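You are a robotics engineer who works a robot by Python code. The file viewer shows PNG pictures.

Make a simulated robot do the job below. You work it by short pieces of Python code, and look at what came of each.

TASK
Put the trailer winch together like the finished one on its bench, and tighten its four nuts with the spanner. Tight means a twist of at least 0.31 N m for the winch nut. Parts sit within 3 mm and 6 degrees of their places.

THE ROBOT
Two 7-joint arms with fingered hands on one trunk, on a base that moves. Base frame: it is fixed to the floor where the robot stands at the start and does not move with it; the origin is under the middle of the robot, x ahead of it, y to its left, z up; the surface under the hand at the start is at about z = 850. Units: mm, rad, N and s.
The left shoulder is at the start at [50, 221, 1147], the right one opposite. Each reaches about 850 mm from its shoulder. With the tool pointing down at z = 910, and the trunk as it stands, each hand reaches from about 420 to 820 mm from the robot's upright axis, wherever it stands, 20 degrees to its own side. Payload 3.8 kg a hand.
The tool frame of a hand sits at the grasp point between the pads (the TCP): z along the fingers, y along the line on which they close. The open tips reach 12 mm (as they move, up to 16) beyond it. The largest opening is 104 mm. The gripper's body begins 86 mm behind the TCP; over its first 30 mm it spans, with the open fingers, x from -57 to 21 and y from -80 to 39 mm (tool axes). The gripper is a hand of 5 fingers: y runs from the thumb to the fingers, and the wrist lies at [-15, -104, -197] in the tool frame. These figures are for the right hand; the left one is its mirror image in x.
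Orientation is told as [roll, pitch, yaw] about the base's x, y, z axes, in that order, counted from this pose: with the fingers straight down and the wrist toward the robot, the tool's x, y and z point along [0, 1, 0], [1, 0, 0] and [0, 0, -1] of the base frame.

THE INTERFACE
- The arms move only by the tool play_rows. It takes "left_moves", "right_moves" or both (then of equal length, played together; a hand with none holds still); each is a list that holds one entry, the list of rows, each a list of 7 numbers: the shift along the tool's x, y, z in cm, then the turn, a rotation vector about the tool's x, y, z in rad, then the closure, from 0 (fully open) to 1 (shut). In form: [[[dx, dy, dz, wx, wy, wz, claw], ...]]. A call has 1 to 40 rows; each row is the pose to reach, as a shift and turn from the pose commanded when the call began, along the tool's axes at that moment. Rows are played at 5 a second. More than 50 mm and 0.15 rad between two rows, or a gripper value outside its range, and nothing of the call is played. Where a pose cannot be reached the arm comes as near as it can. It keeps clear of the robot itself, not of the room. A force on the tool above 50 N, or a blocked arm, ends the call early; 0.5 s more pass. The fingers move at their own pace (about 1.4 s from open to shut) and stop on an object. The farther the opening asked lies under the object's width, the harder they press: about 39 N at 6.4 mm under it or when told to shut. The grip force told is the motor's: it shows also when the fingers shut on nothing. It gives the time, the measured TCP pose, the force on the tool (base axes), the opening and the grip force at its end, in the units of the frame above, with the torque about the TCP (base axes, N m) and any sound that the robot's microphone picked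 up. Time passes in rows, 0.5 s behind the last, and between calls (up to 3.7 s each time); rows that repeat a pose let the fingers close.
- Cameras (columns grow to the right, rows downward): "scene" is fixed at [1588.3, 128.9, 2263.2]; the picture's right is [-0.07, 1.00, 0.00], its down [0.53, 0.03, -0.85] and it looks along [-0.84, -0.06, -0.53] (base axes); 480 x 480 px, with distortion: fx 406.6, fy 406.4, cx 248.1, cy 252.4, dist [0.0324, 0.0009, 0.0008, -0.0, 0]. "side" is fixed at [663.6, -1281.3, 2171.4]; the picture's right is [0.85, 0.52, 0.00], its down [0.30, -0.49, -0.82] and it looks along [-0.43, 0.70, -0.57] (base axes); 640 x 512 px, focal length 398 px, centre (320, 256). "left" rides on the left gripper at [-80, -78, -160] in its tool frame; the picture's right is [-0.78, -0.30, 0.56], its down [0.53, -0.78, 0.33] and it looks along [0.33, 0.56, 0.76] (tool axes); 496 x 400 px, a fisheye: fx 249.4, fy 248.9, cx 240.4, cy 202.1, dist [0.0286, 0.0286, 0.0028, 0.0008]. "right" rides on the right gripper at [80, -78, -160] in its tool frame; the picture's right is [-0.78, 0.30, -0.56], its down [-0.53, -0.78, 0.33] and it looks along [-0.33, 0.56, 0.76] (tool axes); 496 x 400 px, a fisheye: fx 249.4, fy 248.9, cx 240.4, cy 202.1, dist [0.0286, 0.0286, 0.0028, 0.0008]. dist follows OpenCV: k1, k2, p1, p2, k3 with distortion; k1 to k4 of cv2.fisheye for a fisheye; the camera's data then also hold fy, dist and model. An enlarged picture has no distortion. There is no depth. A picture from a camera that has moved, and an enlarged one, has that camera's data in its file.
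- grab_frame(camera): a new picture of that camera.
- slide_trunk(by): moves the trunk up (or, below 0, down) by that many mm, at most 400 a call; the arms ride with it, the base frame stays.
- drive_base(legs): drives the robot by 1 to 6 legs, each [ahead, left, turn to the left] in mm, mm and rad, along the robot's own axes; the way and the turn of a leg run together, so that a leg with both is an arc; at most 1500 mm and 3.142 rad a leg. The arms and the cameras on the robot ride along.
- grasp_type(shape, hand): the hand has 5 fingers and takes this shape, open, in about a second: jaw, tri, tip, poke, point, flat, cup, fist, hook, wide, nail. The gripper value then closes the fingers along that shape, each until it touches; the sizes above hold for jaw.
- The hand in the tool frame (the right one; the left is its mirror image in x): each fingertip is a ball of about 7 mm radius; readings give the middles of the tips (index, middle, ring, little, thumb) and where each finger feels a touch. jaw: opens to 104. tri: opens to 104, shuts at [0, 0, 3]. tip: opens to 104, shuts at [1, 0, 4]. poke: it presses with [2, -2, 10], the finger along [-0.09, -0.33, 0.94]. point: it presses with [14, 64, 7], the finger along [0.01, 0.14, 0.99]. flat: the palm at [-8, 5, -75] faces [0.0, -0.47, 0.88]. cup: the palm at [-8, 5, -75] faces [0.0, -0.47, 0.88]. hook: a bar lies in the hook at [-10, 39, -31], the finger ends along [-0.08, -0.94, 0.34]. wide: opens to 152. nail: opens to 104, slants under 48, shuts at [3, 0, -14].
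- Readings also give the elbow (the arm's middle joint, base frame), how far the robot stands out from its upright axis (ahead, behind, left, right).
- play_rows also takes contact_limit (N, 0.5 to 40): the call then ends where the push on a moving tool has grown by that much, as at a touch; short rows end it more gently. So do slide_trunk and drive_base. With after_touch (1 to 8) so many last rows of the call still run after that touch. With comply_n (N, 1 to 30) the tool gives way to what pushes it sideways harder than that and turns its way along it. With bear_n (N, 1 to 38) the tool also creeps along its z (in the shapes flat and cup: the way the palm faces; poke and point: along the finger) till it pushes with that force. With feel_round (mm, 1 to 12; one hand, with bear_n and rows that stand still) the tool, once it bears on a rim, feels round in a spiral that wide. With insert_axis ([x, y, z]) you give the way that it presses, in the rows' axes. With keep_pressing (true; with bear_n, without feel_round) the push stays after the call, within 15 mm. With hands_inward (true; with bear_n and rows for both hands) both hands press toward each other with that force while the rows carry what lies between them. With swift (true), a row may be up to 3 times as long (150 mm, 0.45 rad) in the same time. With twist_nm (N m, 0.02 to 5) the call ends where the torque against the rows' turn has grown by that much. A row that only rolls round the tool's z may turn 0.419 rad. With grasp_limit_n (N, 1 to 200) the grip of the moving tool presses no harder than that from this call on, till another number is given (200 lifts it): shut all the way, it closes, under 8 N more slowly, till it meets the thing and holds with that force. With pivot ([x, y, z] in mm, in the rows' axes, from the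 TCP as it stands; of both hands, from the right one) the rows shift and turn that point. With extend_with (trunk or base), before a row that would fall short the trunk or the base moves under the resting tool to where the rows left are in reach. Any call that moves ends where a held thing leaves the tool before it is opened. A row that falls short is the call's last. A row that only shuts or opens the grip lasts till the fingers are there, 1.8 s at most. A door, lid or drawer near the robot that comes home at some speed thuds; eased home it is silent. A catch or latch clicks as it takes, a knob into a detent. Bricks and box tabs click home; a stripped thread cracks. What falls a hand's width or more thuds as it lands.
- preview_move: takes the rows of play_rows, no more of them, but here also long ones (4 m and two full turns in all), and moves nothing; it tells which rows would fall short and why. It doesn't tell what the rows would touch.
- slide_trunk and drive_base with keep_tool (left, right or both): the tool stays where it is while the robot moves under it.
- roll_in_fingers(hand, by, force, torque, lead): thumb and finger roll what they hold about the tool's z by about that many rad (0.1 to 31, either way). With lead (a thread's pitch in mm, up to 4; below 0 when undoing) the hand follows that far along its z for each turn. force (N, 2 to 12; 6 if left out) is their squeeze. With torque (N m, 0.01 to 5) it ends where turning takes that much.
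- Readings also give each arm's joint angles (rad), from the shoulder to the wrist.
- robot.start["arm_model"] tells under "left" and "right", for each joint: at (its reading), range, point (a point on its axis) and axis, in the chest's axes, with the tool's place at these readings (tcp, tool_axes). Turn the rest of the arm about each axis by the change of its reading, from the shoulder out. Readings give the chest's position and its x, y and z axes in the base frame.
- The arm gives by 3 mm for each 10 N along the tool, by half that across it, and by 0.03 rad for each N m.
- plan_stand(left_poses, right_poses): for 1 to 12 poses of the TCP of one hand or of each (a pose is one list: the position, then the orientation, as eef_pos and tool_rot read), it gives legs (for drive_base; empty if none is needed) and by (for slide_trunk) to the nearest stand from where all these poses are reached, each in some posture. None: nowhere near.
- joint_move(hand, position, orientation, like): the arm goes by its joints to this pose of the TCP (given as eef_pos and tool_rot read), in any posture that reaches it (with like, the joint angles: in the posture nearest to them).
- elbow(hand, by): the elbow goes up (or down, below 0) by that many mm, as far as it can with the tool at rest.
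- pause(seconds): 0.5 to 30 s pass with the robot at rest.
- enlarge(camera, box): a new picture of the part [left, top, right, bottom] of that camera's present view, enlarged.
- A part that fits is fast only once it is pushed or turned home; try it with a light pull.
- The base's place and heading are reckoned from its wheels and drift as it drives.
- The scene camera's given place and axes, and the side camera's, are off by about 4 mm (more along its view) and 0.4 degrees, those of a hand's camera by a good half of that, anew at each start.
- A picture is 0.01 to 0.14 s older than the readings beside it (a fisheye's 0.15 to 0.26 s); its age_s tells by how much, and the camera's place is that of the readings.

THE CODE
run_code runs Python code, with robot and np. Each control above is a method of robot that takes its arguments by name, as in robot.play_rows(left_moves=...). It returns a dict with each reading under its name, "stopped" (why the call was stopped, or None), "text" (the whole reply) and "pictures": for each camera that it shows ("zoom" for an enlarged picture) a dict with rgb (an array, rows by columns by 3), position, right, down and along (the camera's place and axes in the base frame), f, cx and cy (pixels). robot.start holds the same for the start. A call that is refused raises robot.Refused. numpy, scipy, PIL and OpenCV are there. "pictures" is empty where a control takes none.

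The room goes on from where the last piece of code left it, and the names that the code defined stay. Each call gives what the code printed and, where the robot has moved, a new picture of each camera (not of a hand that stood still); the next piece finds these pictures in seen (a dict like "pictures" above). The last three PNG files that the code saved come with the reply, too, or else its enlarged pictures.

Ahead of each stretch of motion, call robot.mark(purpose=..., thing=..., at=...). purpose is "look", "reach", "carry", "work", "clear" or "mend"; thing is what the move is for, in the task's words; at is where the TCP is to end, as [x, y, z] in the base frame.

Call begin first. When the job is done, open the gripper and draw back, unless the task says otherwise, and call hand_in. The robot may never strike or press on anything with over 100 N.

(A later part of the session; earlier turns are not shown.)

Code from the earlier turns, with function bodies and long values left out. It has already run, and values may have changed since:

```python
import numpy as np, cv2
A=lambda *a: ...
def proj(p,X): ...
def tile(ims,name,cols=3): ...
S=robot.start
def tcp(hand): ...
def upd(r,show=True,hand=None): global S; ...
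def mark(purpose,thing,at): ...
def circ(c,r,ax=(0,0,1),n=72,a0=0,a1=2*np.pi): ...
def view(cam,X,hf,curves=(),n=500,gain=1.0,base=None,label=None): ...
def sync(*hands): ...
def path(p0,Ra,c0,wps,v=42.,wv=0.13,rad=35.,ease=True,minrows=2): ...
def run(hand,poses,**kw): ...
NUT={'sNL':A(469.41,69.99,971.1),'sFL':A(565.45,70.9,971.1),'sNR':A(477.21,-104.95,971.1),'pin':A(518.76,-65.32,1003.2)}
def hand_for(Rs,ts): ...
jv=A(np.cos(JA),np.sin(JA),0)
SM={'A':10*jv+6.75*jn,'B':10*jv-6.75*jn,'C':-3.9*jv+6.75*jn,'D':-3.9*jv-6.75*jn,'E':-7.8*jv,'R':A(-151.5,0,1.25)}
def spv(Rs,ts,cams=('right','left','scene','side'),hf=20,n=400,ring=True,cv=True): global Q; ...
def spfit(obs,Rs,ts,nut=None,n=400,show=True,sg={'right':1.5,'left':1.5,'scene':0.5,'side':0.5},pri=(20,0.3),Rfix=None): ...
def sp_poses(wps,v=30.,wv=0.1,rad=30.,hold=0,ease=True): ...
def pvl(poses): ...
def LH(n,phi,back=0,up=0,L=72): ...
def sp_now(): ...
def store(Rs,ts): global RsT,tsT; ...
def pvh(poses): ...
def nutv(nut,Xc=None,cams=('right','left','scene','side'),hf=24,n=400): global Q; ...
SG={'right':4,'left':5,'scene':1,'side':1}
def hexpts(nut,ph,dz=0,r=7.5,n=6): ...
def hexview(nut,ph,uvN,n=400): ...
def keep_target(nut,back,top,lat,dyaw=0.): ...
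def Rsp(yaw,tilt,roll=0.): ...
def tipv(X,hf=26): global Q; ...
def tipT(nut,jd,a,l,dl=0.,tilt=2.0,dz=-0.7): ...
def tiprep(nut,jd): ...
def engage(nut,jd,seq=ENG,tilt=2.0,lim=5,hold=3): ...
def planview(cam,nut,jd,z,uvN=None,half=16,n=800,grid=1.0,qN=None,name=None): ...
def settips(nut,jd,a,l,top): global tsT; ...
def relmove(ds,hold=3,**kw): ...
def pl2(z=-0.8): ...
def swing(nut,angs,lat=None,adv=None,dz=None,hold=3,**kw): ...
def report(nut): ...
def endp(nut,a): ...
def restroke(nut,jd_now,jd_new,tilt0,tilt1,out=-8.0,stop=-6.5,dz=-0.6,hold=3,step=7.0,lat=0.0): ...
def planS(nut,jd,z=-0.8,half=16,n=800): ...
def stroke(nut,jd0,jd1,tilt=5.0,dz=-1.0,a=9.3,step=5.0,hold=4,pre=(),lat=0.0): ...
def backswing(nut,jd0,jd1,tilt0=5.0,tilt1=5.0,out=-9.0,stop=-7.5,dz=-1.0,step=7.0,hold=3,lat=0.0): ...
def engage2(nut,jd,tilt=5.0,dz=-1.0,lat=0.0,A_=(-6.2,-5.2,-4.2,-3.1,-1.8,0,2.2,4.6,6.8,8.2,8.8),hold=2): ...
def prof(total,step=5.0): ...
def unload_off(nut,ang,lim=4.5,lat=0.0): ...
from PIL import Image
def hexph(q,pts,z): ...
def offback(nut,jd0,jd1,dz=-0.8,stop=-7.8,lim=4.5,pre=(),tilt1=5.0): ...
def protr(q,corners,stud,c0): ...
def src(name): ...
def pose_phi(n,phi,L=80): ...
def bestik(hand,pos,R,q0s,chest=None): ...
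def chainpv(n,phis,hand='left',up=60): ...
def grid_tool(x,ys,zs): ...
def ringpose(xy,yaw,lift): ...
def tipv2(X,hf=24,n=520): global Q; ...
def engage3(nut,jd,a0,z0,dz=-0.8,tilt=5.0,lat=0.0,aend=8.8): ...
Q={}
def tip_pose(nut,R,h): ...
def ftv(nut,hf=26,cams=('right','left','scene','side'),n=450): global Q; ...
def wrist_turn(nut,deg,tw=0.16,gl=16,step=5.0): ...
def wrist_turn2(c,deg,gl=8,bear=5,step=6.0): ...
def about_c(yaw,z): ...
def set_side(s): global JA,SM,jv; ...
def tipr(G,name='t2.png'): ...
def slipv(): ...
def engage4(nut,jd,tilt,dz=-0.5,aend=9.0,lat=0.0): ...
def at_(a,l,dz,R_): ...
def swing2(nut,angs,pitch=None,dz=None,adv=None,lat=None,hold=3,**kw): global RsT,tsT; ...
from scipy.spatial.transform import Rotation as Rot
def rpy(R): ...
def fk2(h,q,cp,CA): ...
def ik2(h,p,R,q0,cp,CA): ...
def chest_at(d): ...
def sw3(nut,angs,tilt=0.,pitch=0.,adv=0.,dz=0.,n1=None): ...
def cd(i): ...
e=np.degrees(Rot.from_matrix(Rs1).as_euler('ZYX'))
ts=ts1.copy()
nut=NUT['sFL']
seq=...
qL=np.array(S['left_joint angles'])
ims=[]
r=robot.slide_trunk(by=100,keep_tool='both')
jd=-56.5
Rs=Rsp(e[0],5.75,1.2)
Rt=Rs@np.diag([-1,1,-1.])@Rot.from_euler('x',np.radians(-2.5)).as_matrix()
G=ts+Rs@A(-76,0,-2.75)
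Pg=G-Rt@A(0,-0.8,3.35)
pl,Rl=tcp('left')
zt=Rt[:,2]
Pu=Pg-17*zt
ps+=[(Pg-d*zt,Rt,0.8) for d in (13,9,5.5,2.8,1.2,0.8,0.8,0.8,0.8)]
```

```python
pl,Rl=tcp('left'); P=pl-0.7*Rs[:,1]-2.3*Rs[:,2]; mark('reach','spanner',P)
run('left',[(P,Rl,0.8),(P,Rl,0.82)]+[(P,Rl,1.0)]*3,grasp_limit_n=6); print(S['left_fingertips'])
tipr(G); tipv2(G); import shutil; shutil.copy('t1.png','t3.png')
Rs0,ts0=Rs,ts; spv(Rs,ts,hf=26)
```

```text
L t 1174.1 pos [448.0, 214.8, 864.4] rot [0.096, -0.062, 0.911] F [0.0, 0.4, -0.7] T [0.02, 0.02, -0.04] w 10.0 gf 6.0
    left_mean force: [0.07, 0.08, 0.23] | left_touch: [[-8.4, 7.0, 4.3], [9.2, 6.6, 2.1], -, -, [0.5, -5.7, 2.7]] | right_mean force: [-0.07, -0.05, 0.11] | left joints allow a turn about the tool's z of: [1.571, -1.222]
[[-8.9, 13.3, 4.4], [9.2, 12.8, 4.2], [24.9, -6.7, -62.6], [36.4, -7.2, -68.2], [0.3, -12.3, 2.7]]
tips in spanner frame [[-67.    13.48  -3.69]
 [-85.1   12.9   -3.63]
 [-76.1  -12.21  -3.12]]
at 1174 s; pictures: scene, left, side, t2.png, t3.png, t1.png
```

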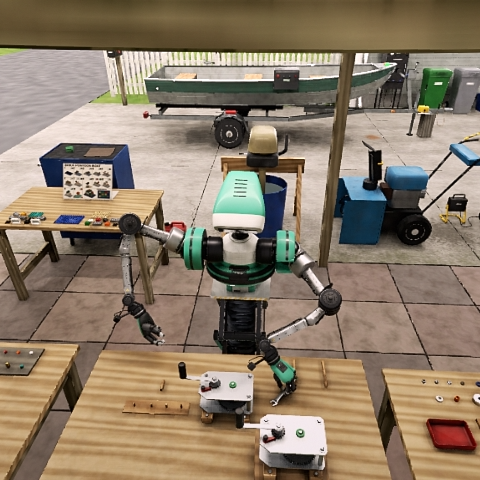

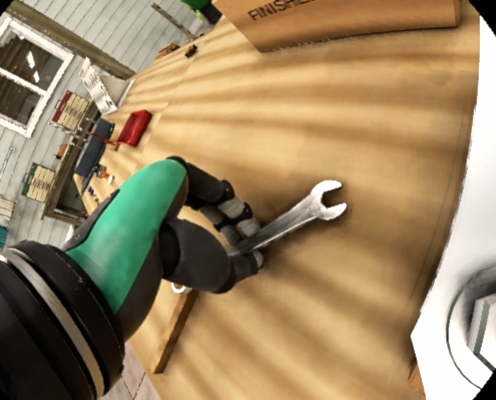

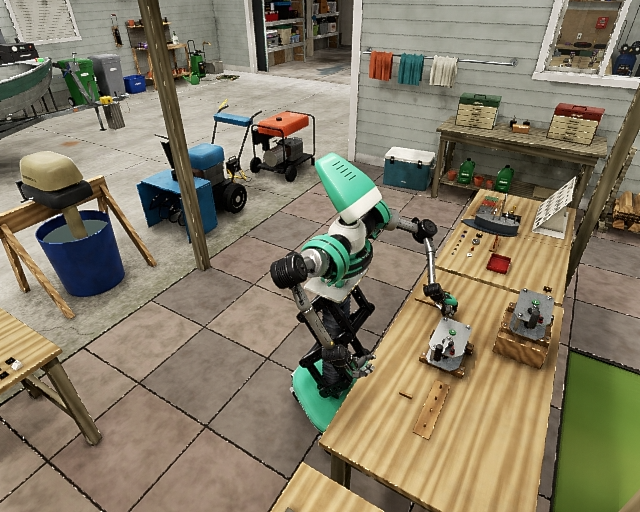

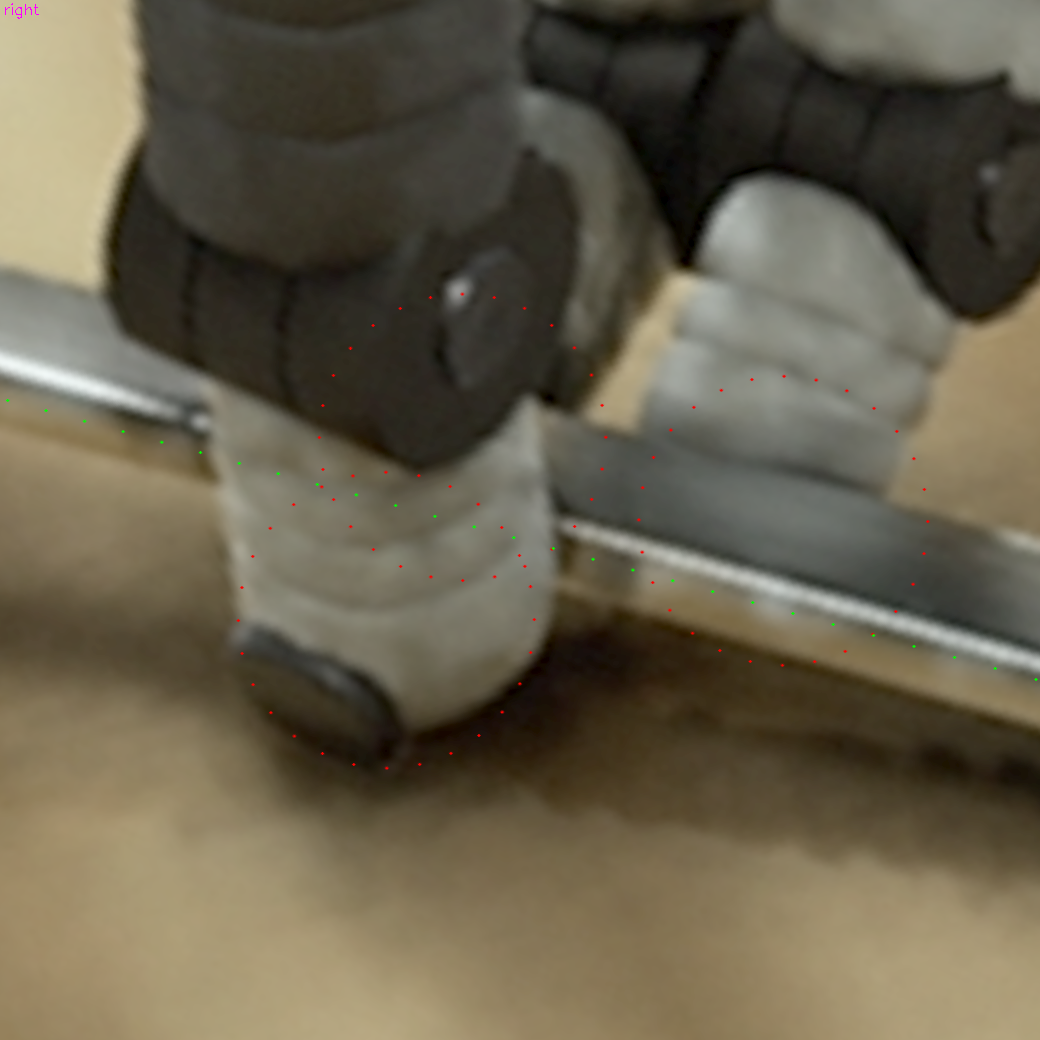

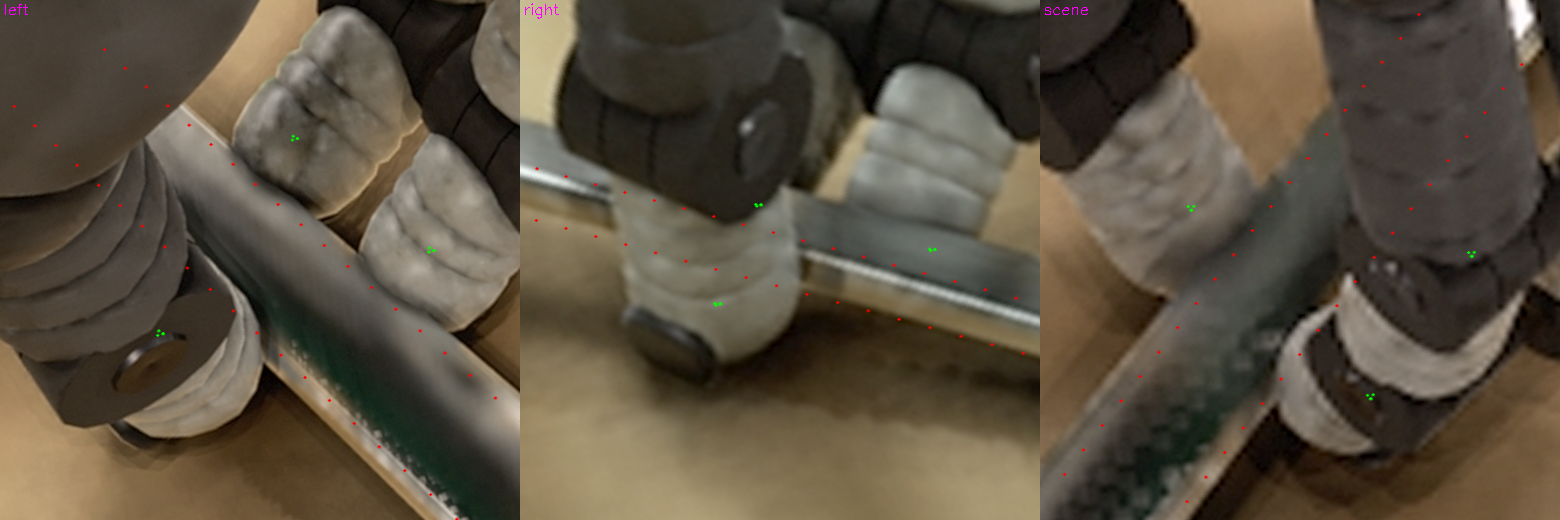

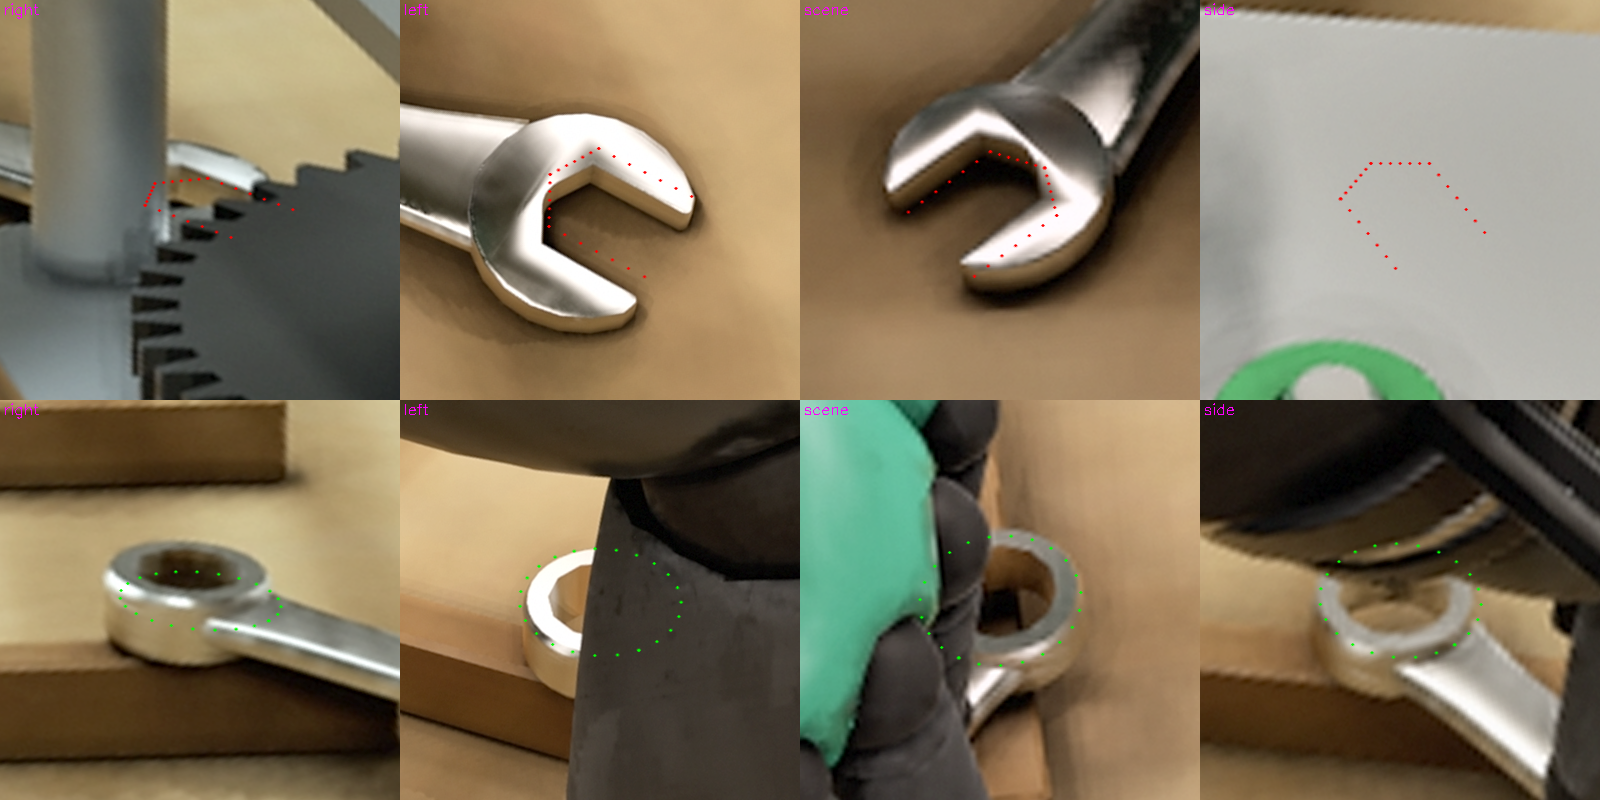

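```python
obs={'left':{'A':(686,215),'C':(592,165),'E':(546,193),'D':(542,242),'B':(635,298),'R':(598,601)},
'scene':{'B':(889,196),'D':(976,135),'E':(1034,152),'C':(1044,200),'A':(962,263),'R':(1003,593)},
'side':{'R':(1396,597)},'right':{'R':(186,570)}}
Rs,ts=spfit(obs,Rs,ts,sg={'right':5,'left':1.5,'scene':0.7,'side':0.7},show=False); store(Rs,ts)
REFL=robot.enlarge(camera='left',box=[225,160,365,275])['pictures']['zoom']['rgb']
nut=NUT['sFL']; TL=6.5
pl,Rl=tcp('left')
pre=[(pl+[0,0,z],Rl,1.0) for z in (1.5,5,10)]
T1=tipT(nut,jd,-12.5,0,0,TL,4.0)
W_=[(Rsp(-39,6),A(512,160,925)),(T1[0],T1[1]+[-16,24,6]),T1]
pp=path(ts+[0,0,10],Rs,1.0,[(t,R_,1.0) for R_,t in W_],v=15,wv=0.04,rad=(30,18))
ps=pre+[hand_for(R_,t)+(1.0,) for t,R_,c in pp]; ps+=[ps[-1]]*3
print(len(ps),A([q_[0] for q_ in pp]).round(0).T)
mark('carry','spanner to the far-left nut',ps[-1][0])
run('left',ps); print(S['left_fingertips'],S['left_joint angles']); sync('left'); tiprep(nut,jd); nutv(nut,hf=26); slipv()
Rs,ts=sp_now()
for c in ('right','left','scene','side'):
    print(c,{k:proj(Q['head',c],Rs@SM[k]+ts)[0].round(0).tolist() for k in 'ABCDE'})
```

```text
jaw at [506.74 167.35 856.84] jaw dir,tilt(down+),roll [-53.55   6.07   0.3 ] shank [-38.47   5.79   1.86] sd deg [1.11 0.86 0.23]
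 res [0.3 1.1 2.6 2.6 1.7 0.2 3.9 1.5 1.  0.3 1.8 0.4 0.  0. ] view shifts [ 0.3  0.5  0.1 -0.3  0.  -0.  -1.2 -3.6]
in hand: jaw [-75.29  -2.76   0.23] ZYX [-1.08  0.35 -1.64] pinch in spanner [-71.02   2.03  -3.7 ]
19 [[507. 508. 510. 512. 514. 518. 523. 527. 532. 538. 546. 551. 553.]
 [167. 165. 163. 160. 155. 149. 140. 132. 123. 112. 100.  93.  90.]
 [873. 884. 898. 912. 926. 938. 949. 959. 970. 977. 978. 976. 975.]]
L t 1178.0 pos [498.0, 139.2, 983.7] rot [0.112, -0.06, 0.863] F [-0.7, -0.2, -0.9] T [-0.01, -0.01, -0.01] w 11.1 gf 6.3
    left_mean force: [0.4, 0.17, -0.79] | left_touch: [[-9.2, 6.5, 2.8], [9.8, 7.9, 3.1], -, -, [0.3, -5.9, 3.3]] | right_mean force: [0.34, -0.33, -0.14] | left joints allow a turn about the tool's z of: [4.363, -1.396]
[[-8.9, 13.3, 4.4], [9.1, 13.7, 2.7], [24.4, -5.0, -65.5], [38.1, -5.4, -71.0], [0.3, -12.3, 2.7]] [1.335, 0.515, -1.541, 1.695, 0.726, -1.897, 1.934]
tips: along -11.71 across 0.56, turned 0.1 deg, top 3.37
right {'A': [224.0, 187.0], 'B': [166.0, 204.0], 'C': [137.0, 163.0], 'D': [79.0, 179.0], 'E': [86.0, 165.0]}
left {'A': [216.0, 153.0], 'B': [172.0, 236.0], 'C': [122.0, 109.0], 'D': [75.0, 190.0], 'E': [75.0, 137.0]}
scene {'A': [234.0, 231.0], 'B': [180.0, 162.0], 'C': [325.0, 181.0], 'D': [271.0, 111.0], 'E': [321.0, 133.0]}
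side {'A': [244.0, 176.0], 'B': [153.0, 209.0], 'C': [192.0, 106.0], 'D': [102.0, 138.0], 'E': [134.0, 104.0]}
at 1178 s; pictures: scene, left, side, t1.png, t3.png
```

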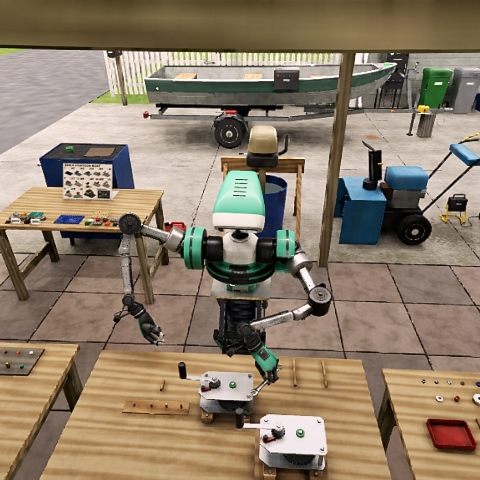

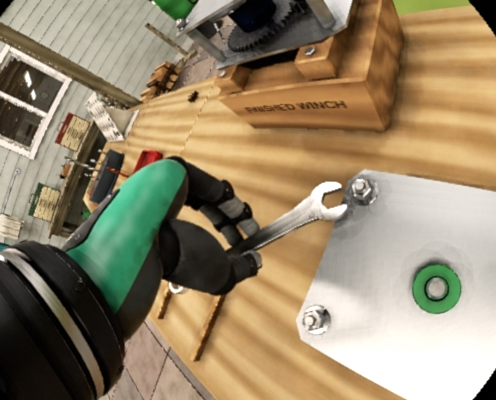

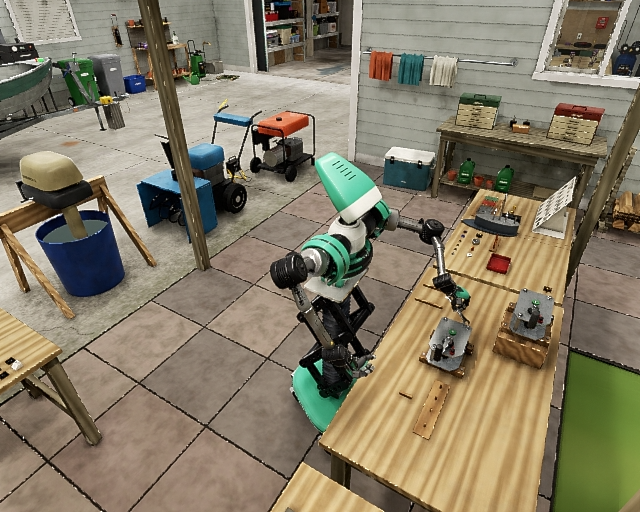

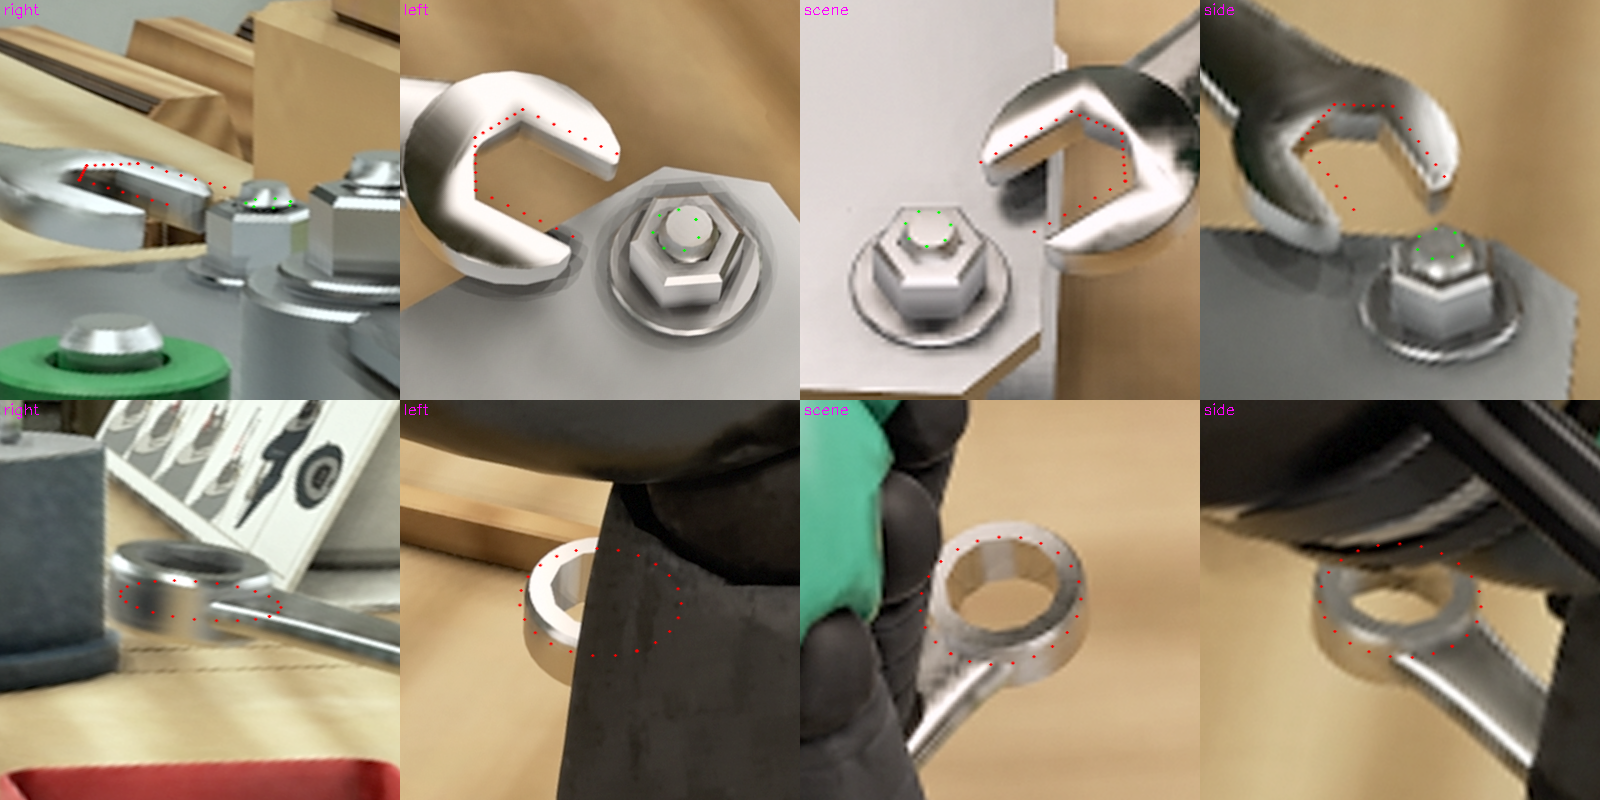

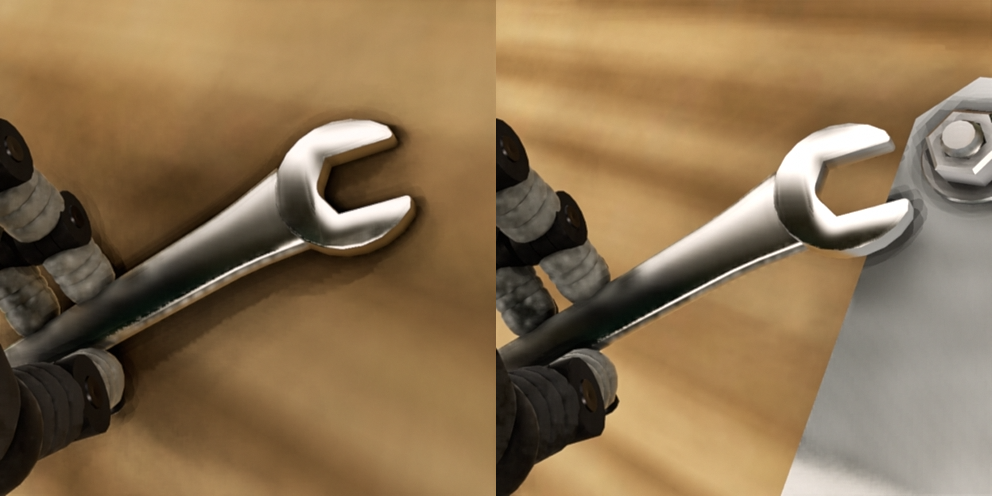

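```python
obs={'right':{'A':(211,190),'B':(143,213),'N':(268,188),'R':(191,560)},
'left':{'A':(616,162),'C':(521,121),'E':(475,151),'D':(471,202),'B':(568,250),'N':(688,226),'R':(603,591)},
'scene':{'B':(984,167),'D':(1082,113),'E':(1130,134),'C':(1133,186),'A':(1046,240),'N':(929,226),'R':(1008,581)},
'side':{'A':(1430,188),'C':(1382,117),'E':(1328,117),'D':(1295,150),'B':(1338,222),'N':(1437,243),'R':(1394,590)}}
Rs_,ts_=spfit(obs,*sp_now(),nut=nut,sg=SG); store(Rs_,ts_); tiprep(nut,jd); print(SG)
ims=[]
im,q=view('left',nut-[0,0,1],11,[],n=700,gain=1.0); Q['f','left']=q; Image.fromarray(im).save('t1.png')
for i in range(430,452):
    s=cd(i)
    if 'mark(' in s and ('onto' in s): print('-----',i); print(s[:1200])
```

```text
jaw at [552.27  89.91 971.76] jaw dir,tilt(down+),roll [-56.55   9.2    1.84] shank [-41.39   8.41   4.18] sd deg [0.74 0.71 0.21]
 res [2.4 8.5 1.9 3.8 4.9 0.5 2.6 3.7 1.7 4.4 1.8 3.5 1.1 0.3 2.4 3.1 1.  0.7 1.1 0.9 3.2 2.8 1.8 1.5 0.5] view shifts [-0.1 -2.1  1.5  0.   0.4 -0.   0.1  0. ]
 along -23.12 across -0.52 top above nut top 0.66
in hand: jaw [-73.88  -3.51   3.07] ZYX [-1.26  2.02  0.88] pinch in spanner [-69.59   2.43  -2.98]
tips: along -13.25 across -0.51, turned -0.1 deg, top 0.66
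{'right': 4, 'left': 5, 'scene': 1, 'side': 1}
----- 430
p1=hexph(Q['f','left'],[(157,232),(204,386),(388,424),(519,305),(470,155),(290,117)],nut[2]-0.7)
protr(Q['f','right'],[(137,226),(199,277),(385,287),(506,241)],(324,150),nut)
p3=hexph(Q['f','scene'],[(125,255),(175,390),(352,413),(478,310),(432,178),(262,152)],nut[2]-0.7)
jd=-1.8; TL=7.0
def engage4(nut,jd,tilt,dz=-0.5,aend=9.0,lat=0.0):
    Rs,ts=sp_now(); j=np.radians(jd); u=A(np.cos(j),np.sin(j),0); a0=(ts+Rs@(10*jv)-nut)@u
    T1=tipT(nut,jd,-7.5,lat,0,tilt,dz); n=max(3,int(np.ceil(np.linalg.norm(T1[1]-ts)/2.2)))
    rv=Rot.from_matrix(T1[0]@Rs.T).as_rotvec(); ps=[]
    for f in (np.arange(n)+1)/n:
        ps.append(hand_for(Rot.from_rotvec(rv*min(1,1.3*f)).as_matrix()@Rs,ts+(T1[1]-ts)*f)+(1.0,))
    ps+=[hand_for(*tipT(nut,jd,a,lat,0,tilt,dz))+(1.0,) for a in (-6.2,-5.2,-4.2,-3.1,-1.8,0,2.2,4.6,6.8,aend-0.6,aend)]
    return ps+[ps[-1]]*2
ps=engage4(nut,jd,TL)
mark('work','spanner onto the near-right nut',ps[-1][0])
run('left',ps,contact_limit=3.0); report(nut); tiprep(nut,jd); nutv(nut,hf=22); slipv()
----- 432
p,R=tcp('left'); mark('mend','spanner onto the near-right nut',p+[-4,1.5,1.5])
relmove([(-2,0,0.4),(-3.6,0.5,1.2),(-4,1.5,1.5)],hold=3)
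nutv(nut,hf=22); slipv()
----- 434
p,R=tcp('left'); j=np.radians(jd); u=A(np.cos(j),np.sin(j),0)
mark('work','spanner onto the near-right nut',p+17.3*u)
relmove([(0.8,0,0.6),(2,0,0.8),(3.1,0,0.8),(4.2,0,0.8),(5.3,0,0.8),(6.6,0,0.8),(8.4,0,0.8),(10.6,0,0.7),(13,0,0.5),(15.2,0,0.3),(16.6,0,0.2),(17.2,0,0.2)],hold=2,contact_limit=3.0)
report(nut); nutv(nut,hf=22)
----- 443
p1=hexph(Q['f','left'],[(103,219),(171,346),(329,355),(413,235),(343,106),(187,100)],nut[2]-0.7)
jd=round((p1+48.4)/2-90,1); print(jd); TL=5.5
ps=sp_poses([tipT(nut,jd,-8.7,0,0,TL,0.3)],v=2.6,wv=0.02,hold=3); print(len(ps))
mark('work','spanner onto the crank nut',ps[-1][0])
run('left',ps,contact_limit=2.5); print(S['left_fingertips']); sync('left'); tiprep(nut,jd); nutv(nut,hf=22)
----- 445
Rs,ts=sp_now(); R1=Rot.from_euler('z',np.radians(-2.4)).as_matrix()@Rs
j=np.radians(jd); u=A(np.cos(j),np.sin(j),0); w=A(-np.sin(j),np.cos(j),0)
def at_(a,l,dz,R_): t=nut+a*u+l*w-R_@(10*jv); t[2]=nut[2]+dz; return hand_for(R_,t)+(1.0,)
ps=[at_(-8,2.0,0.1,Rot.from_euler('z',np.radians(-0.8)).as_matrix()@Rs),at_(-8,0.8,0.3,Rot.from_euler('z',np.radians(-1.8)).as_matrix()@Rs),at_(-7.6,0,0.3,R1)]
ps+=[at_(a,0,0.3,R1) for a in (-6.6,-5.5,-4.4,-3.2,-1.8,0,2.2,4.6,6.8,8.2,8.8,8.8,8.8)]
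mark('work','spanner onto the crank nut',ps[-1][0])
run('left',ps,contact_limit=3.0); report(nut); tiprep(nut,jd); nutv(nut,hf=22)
at 1178 s; pictures: t2.png, t1.png
```

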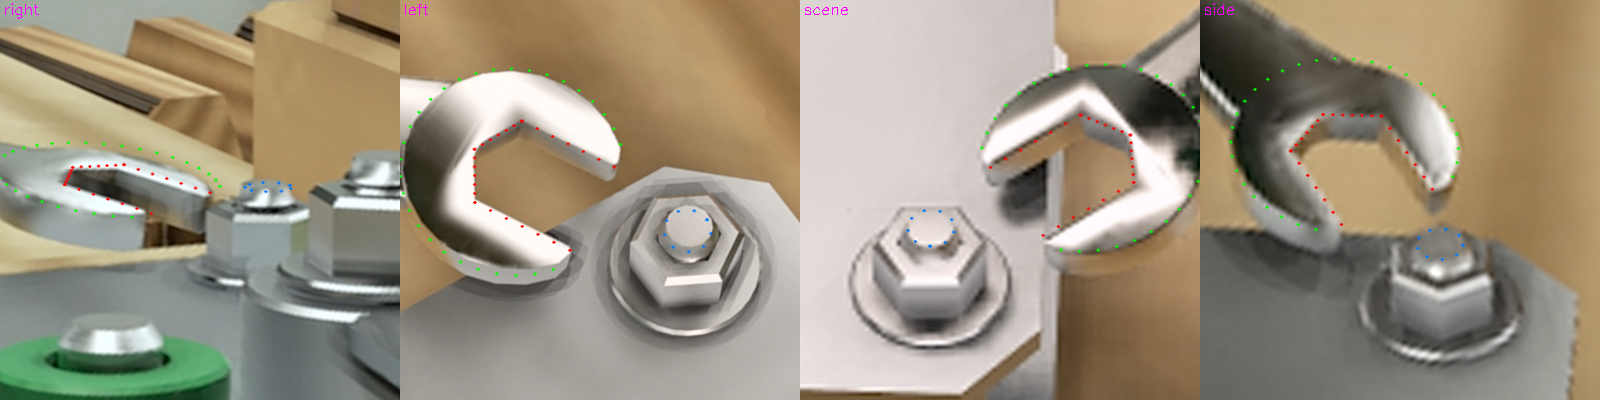

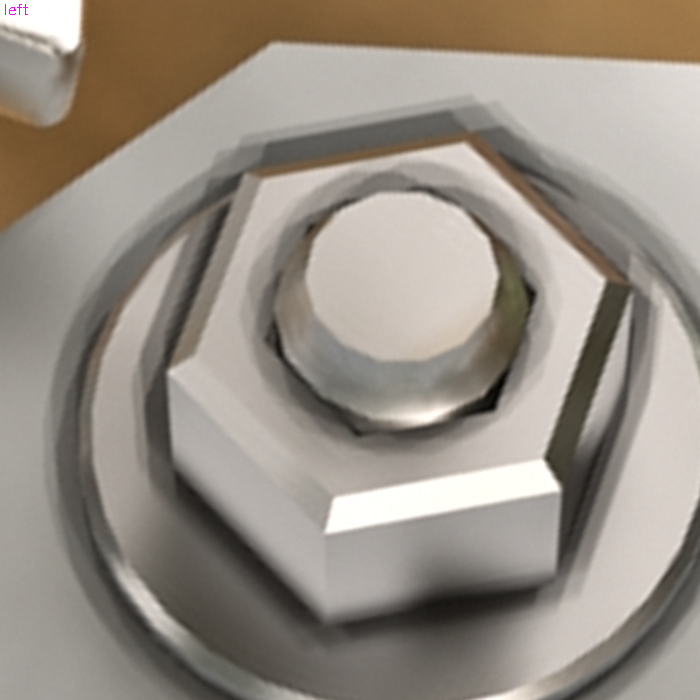

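```python
p1=hexph(Q['f','left'],[(167,372),(326,531),(560,489),(632,287),(472,134),(245,174)],nut[2]-0.7)
jd=round((p1+33.5)/2-90,1); print(jd); TL=7.8
ps=sp_poses([tipT(nut,jd,-8.7,0,0,TL,0.3)],v=2.6,wv=0.02,hold=3); print(len(ps))
mark('work','spanner onto the far-left nut',ps[-1][0])
run('left',ps,contact_limit=2.5); print(S['left_fingertips']); sync('left'); tiprep(nut,jd); nutv(nut,hf=22)
Rs,ts=sp_now()
for c in ('right','left','scene','side'):
    print(c,{k:proj(Q['head',c],Rs@SM[k]+ts)[0].round(0).tolist() for k in 'ABCDE'})
```

```text
centre [567.05  70.37] r 7.42 phase 33.2 res 0.06
-56.6
8
L t 1179.8 pos [500.8, 136.0, 980.9] rot [0.095, -0.025, 0.862] F [0.2, 0.2, -0.3] T [0.0, -0.03, -0.02] w 9.2 gf 6.1
    left_mean force: [0.02, -0.13, -0.5] | left_touch: [[-8.4, 6.6, 4.2], [9.3, 6.7, 2.9], -, -, [0.9, -6.2, 2.6]] | right_mean force: [0.27, -0.01, -0.07] | left joints allow a turn about the tool's z of: [4.363, -1.396]
[[-7.5, 11.8, 4.7], [9.1, 13.7, 2.7], [24.9, -3.6, -64.5], [38.1, -5.4, -71.0], [0.3, -12.3, 2.7]]
tips: along -9.16 across -0.74, turned -0.2 deg, top -0.10
right {'A': [235.0, 203.0], 'B': [166.0, 224.0], 'C': [133.0, 172.0], 'D': [63.0, 193.0], 'E': [72.0, 175.0]}
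left {'A': [228.0, 161.0], 'B': [175.0, 260.0], 'C': [117.0, 106.0], 'D': [62.0, 203.0], 'E': [61.0, 140.0]}
scene {'A': [226.0, 248.0], 'B': [164.0, 166.0], 'C': [334.0, 188.0], 'D': [272.0, 106.0], 'E': [331.0, 131.0]}
side {'A': [252.0, 193.0], 'B': [145.0, 232.0], 'C': [192.0, 108.0], 'D': [85.0, 147.0], 'E': [123.0, 106.0]}
at 1180 s; pictures: scene, left, side, t1.png
```

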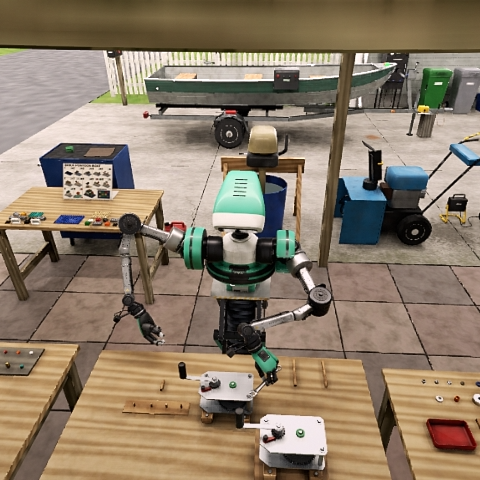

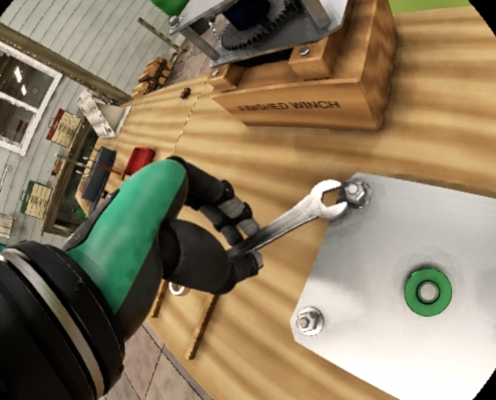

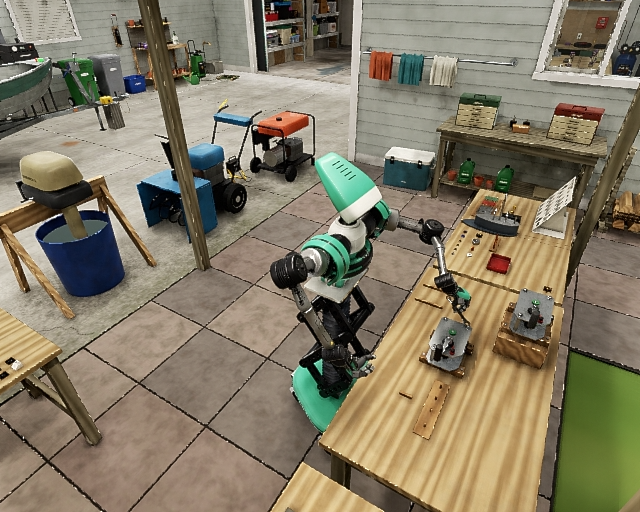

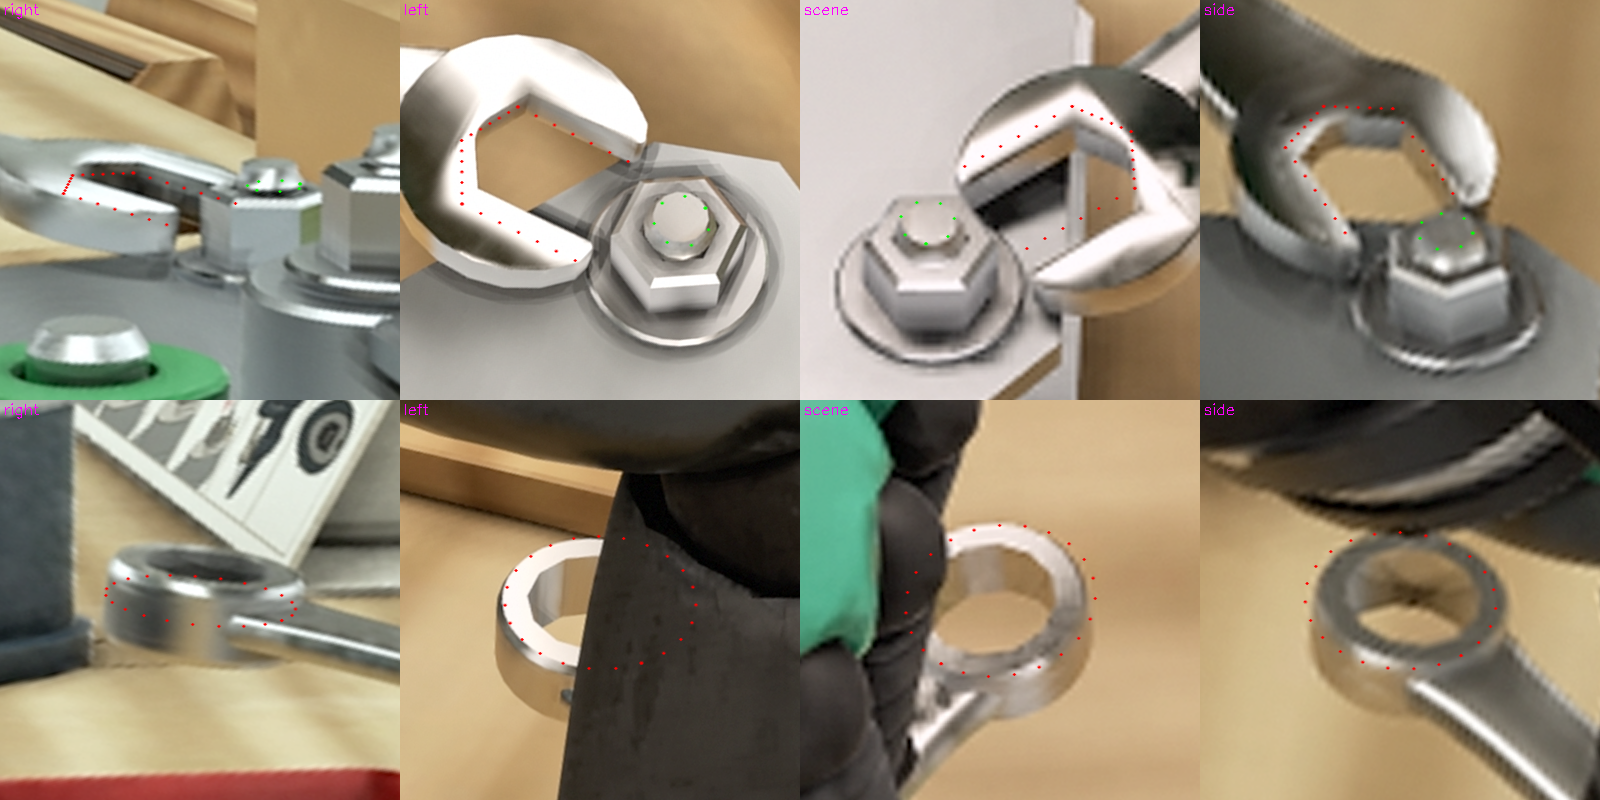

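```python
obs={'right':{'B':(178,209),'C':(139,160),'N':(274,167),'R':(205,570)},
'left':{'A':(645,145),'C':(532,92),'E':(475,127),'D':(478,189),'B':(590,247),'N':(679,217),'R':(598,601)},
'scene':{'B':(960,178),'D':(1074,118),'E':(1133,141),'C':(1143,212),'A':(1034,281),'N':(930,222),'R':(999,598)},
'side':{'A':(1468,200),'C':(1405,122),'E':(1342,118),'D':(1300,158),'B':(1358,245),'N':(1446,227),'R':(1408,598)}}
Rs_,ts_=spfit(obs,*sp_now(),nut=nut,sg=SG); store(Rs_,ts_); tiprep(nut,jd)
```

```text
jaw at [556.14  86.61 970.37] jaw dir,tilt(down+),roll [-56.07   8.14  -1.09] shank [-40.91   8.14   1.06] sd deg [0.44 0.43 0.19]
 res [0.  2.9 3.3 0.6 3.9 1.9 0.6 0.6 2.1 3.9 2.9 4.  1.1 2.3 4.4 7.9 0.5 1.5 2.2 1.2 2.1 0.2 1.8 5.5 1.4] view shifts [-0.4 -2.   0.1 -0.9  0.3 -0.1 -0.1  0.8]
 along -18.23 across 1.05 top above nut top -0.73
in hand: jaw [-75.18  -2.24   3.61] ZYX [-0.53  2.77 -0.42] pinch in spanner [-71.51   1.35  -3.54]
tips: along -8.34 across 0.97, turned 0.5 deg, top -0.73
at 1180 s; pictures: t2.png
```

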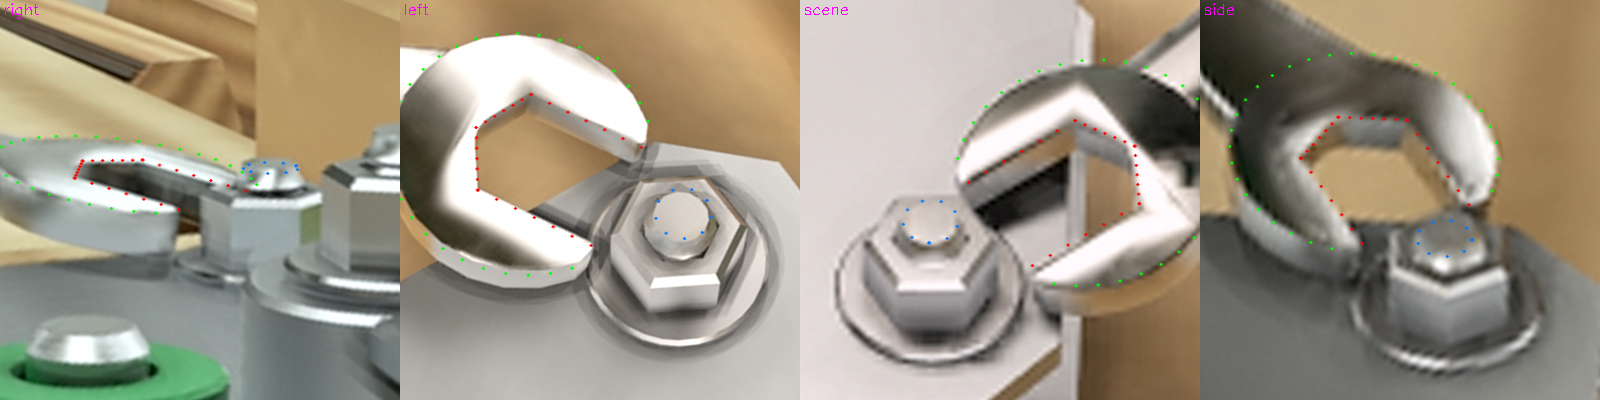

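```python
Rs,ts=sp_now(); R1=Rot.from_euler('z',np.radians(-0.4)).as_matrix()@Rs
j=np.radians(jd); u=A(np.cos(j),np.sin(j),0); w=A(-np.sin(j),np.cos(j),0)
def at_(a,l,dz,R_): t=nut+a*u+l*w-R_@(10*jv); t[2]=nut[2]+dz; return hand_for(R_,t)+(1.0,)
ps=[at_(-8.3,0.2,0.4,R1),at_(-7.7,0,0.7,R1)]
ps+=[at_(a,0,z,R1) for a,z in zip((-6.6,-5.5,-4.4,-3.2,-1.8,0,2.2,4.6,6.8,8.2,8.8,8.8,8.8),(0.8,0.8,0.8,0.8,0.8,0.8,0.7,0.6,0.5,0.4,0.4,0.4,0.4))]
mark('work','spanner onto the far-left nut',ps[-1][0])
run('left',ps,contact_limit=3.0); report(nut); tiprep(nut,jd); nutv(nut,hf=22)
```

```text
L t 1181.7 pos [501.8, 133.5, 982.6] rot [0.096, -0.028, 0.856] F [-1.3, 2.2, 0.0] T [0.0, 0.01, 0.02] w 9.1 gf 6.5
STOPPED: stopped in row 7 (left hand): the force on the tool changed by as much as was asked; the commanded pose now lies on the row's line, as far along as the tool got
    left_touch: [[-7.4, 6.8, 4.1], [9.4, 7.6, 2.8], -, -, [1.4, -5.7, 2.9]] | left joints allow a turn about the tool's z of: [4.363, -1.396] | stopped in row 7 (left hand): the force on the tool changed by as much as was asked; the commanded pose now lies on the row's line, as far along as the tool got
jaw dir -56.4 | force along -2.55 across 0.13 z 0.00 (single) | torque about nut -0.036 (force part -0.056) | centre along -14.9 across 0.5 top 0.8 [[-7.4, 13.3, 3.7], [9.3, 11.7, 2.8], [1.1, -12.4, 3.1]]
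tips: along -4.97 across 0.47, turned 0.2 deg, top 0.76
at 1182 s; pictures: scene, side, t1.png
```

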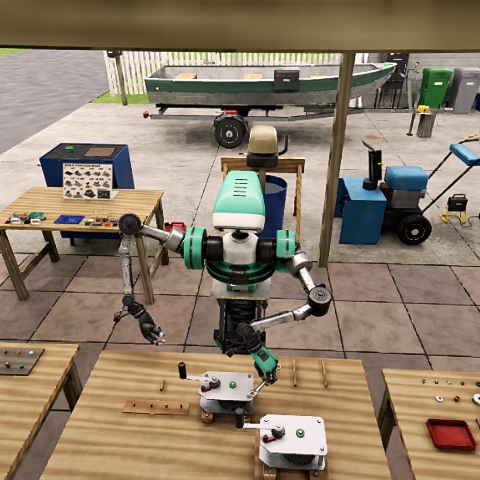

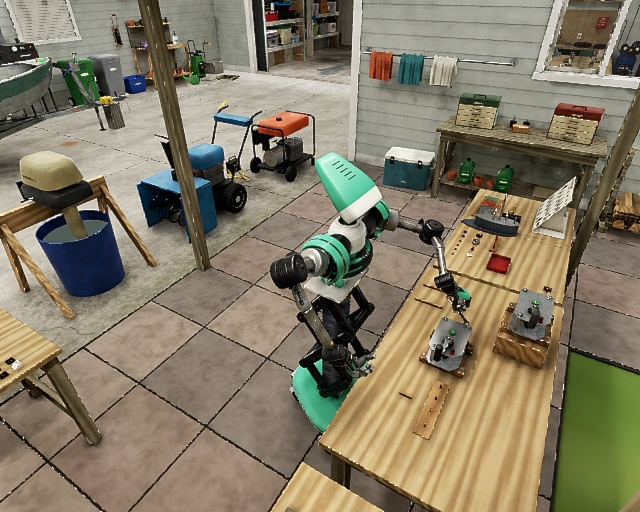

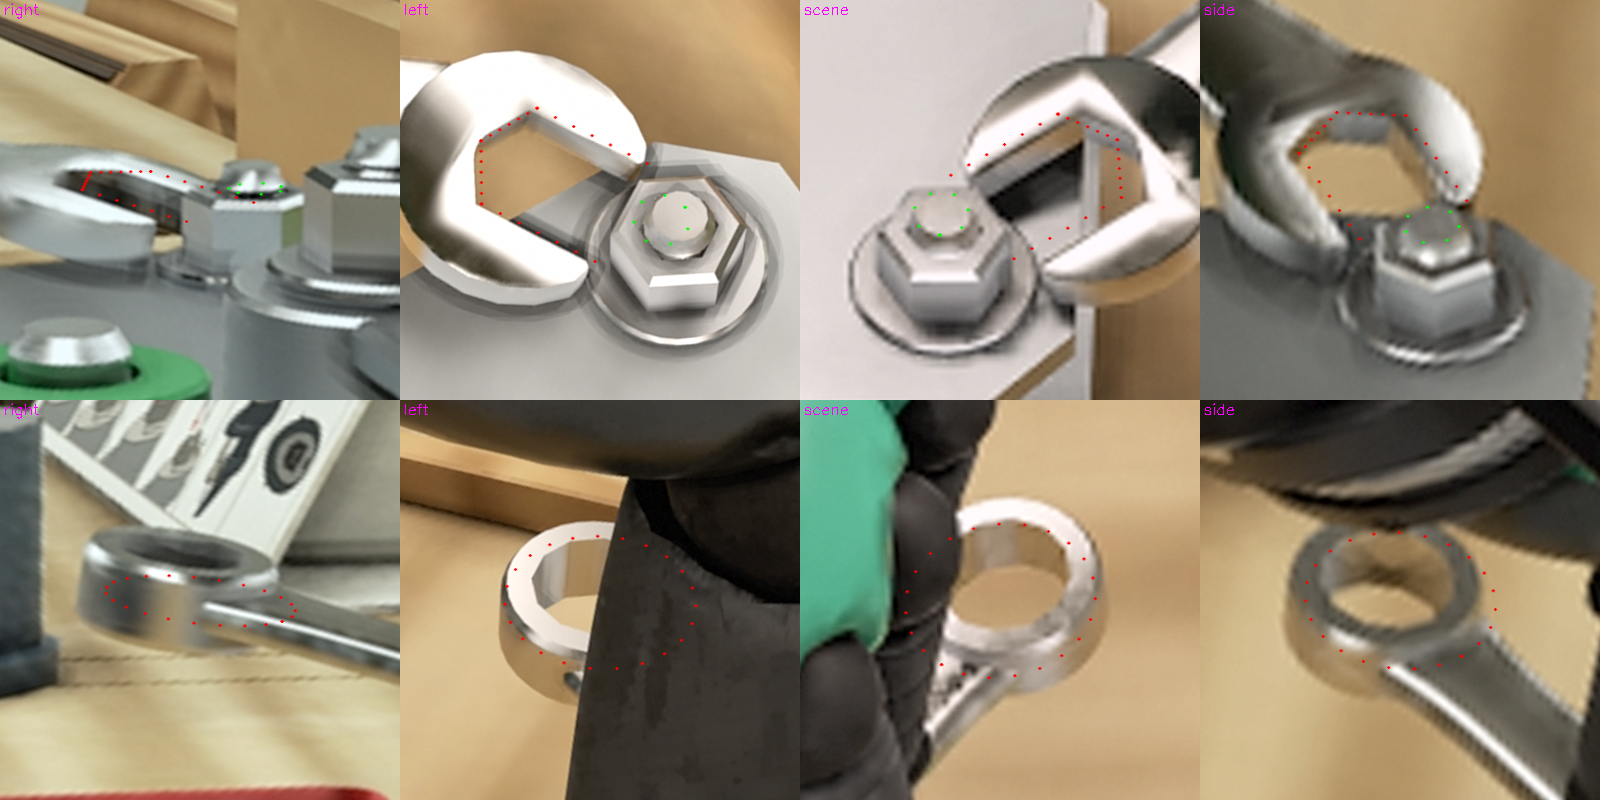

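```python
obs={'right':{'B':(155,221),'C':(125,168),'N':(251,168),'R':(180,553)},
'left':{'A':(645,163),'C':(532,113),'E':(475,147),'D':(476,205),'B':(586,265),'N':(679,217),'R':(603,581)},
'scene':{'B':(967,170),'D':(1078,112),'E':(1139,133),'C':(1147,203),'A':(1040,272),'N':(941,214),'R':(1013,572)},
'side':{'A':(1456,198),'C':(1391,118),'E':(1329,115),'D':(1287,155),'B':(1343,243),'N':(1433,225),'R':(1384,581)}}
Rs_,ts_=spfit(obs,*sp_now(),nut=nut,sg=SG); store(Rs_,ts_); tiprep(nut,jd)
Rs,ts=sp_now()
for k in 'AB': X=Rs@(SM[k]+[0,0,-5.5])+ts-nut; print(k,'bottom',X.round(1),np.hypot(*X[:2]).round(1))
```

```text
jaw at [555.69  85.43 969.64] jaw dir,tilt(down+),roll [-56.2    9.87  -1.37] shank [-40.97   9.89   1.25] sd deg [0.42 0.45 0.18]
 res [3.3 1.6 0.3 1.7 5.3 1.2 3.1 1.3 2.  1.7 1.9 3.  0.4 2.4 3.5 6.1 1.9 0.4 3.5 0.6 2.8 0.5 1.8 0.7 0.6] view shifts [-0.5 -2.2  1.9 -0.1  0.5  0.   0.4  0. ]
 along -17.50 across -0.03 top above nut top -1.46
in hand: jaw [-72.7   -2.16   6.07] ZYX [-0.29  4.51 -0.37] pinch in spanner [-69.56   2.28  -2.79]
tips: along -7.65 across -0.08, turned 0.4 deg, top -1.46
A bottom [ 0.7 10.8 -8.7] 10.8
B bottom [-10.5   3.3  -8.4] 11.0
at 1182 s; pictures: t2.png
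```

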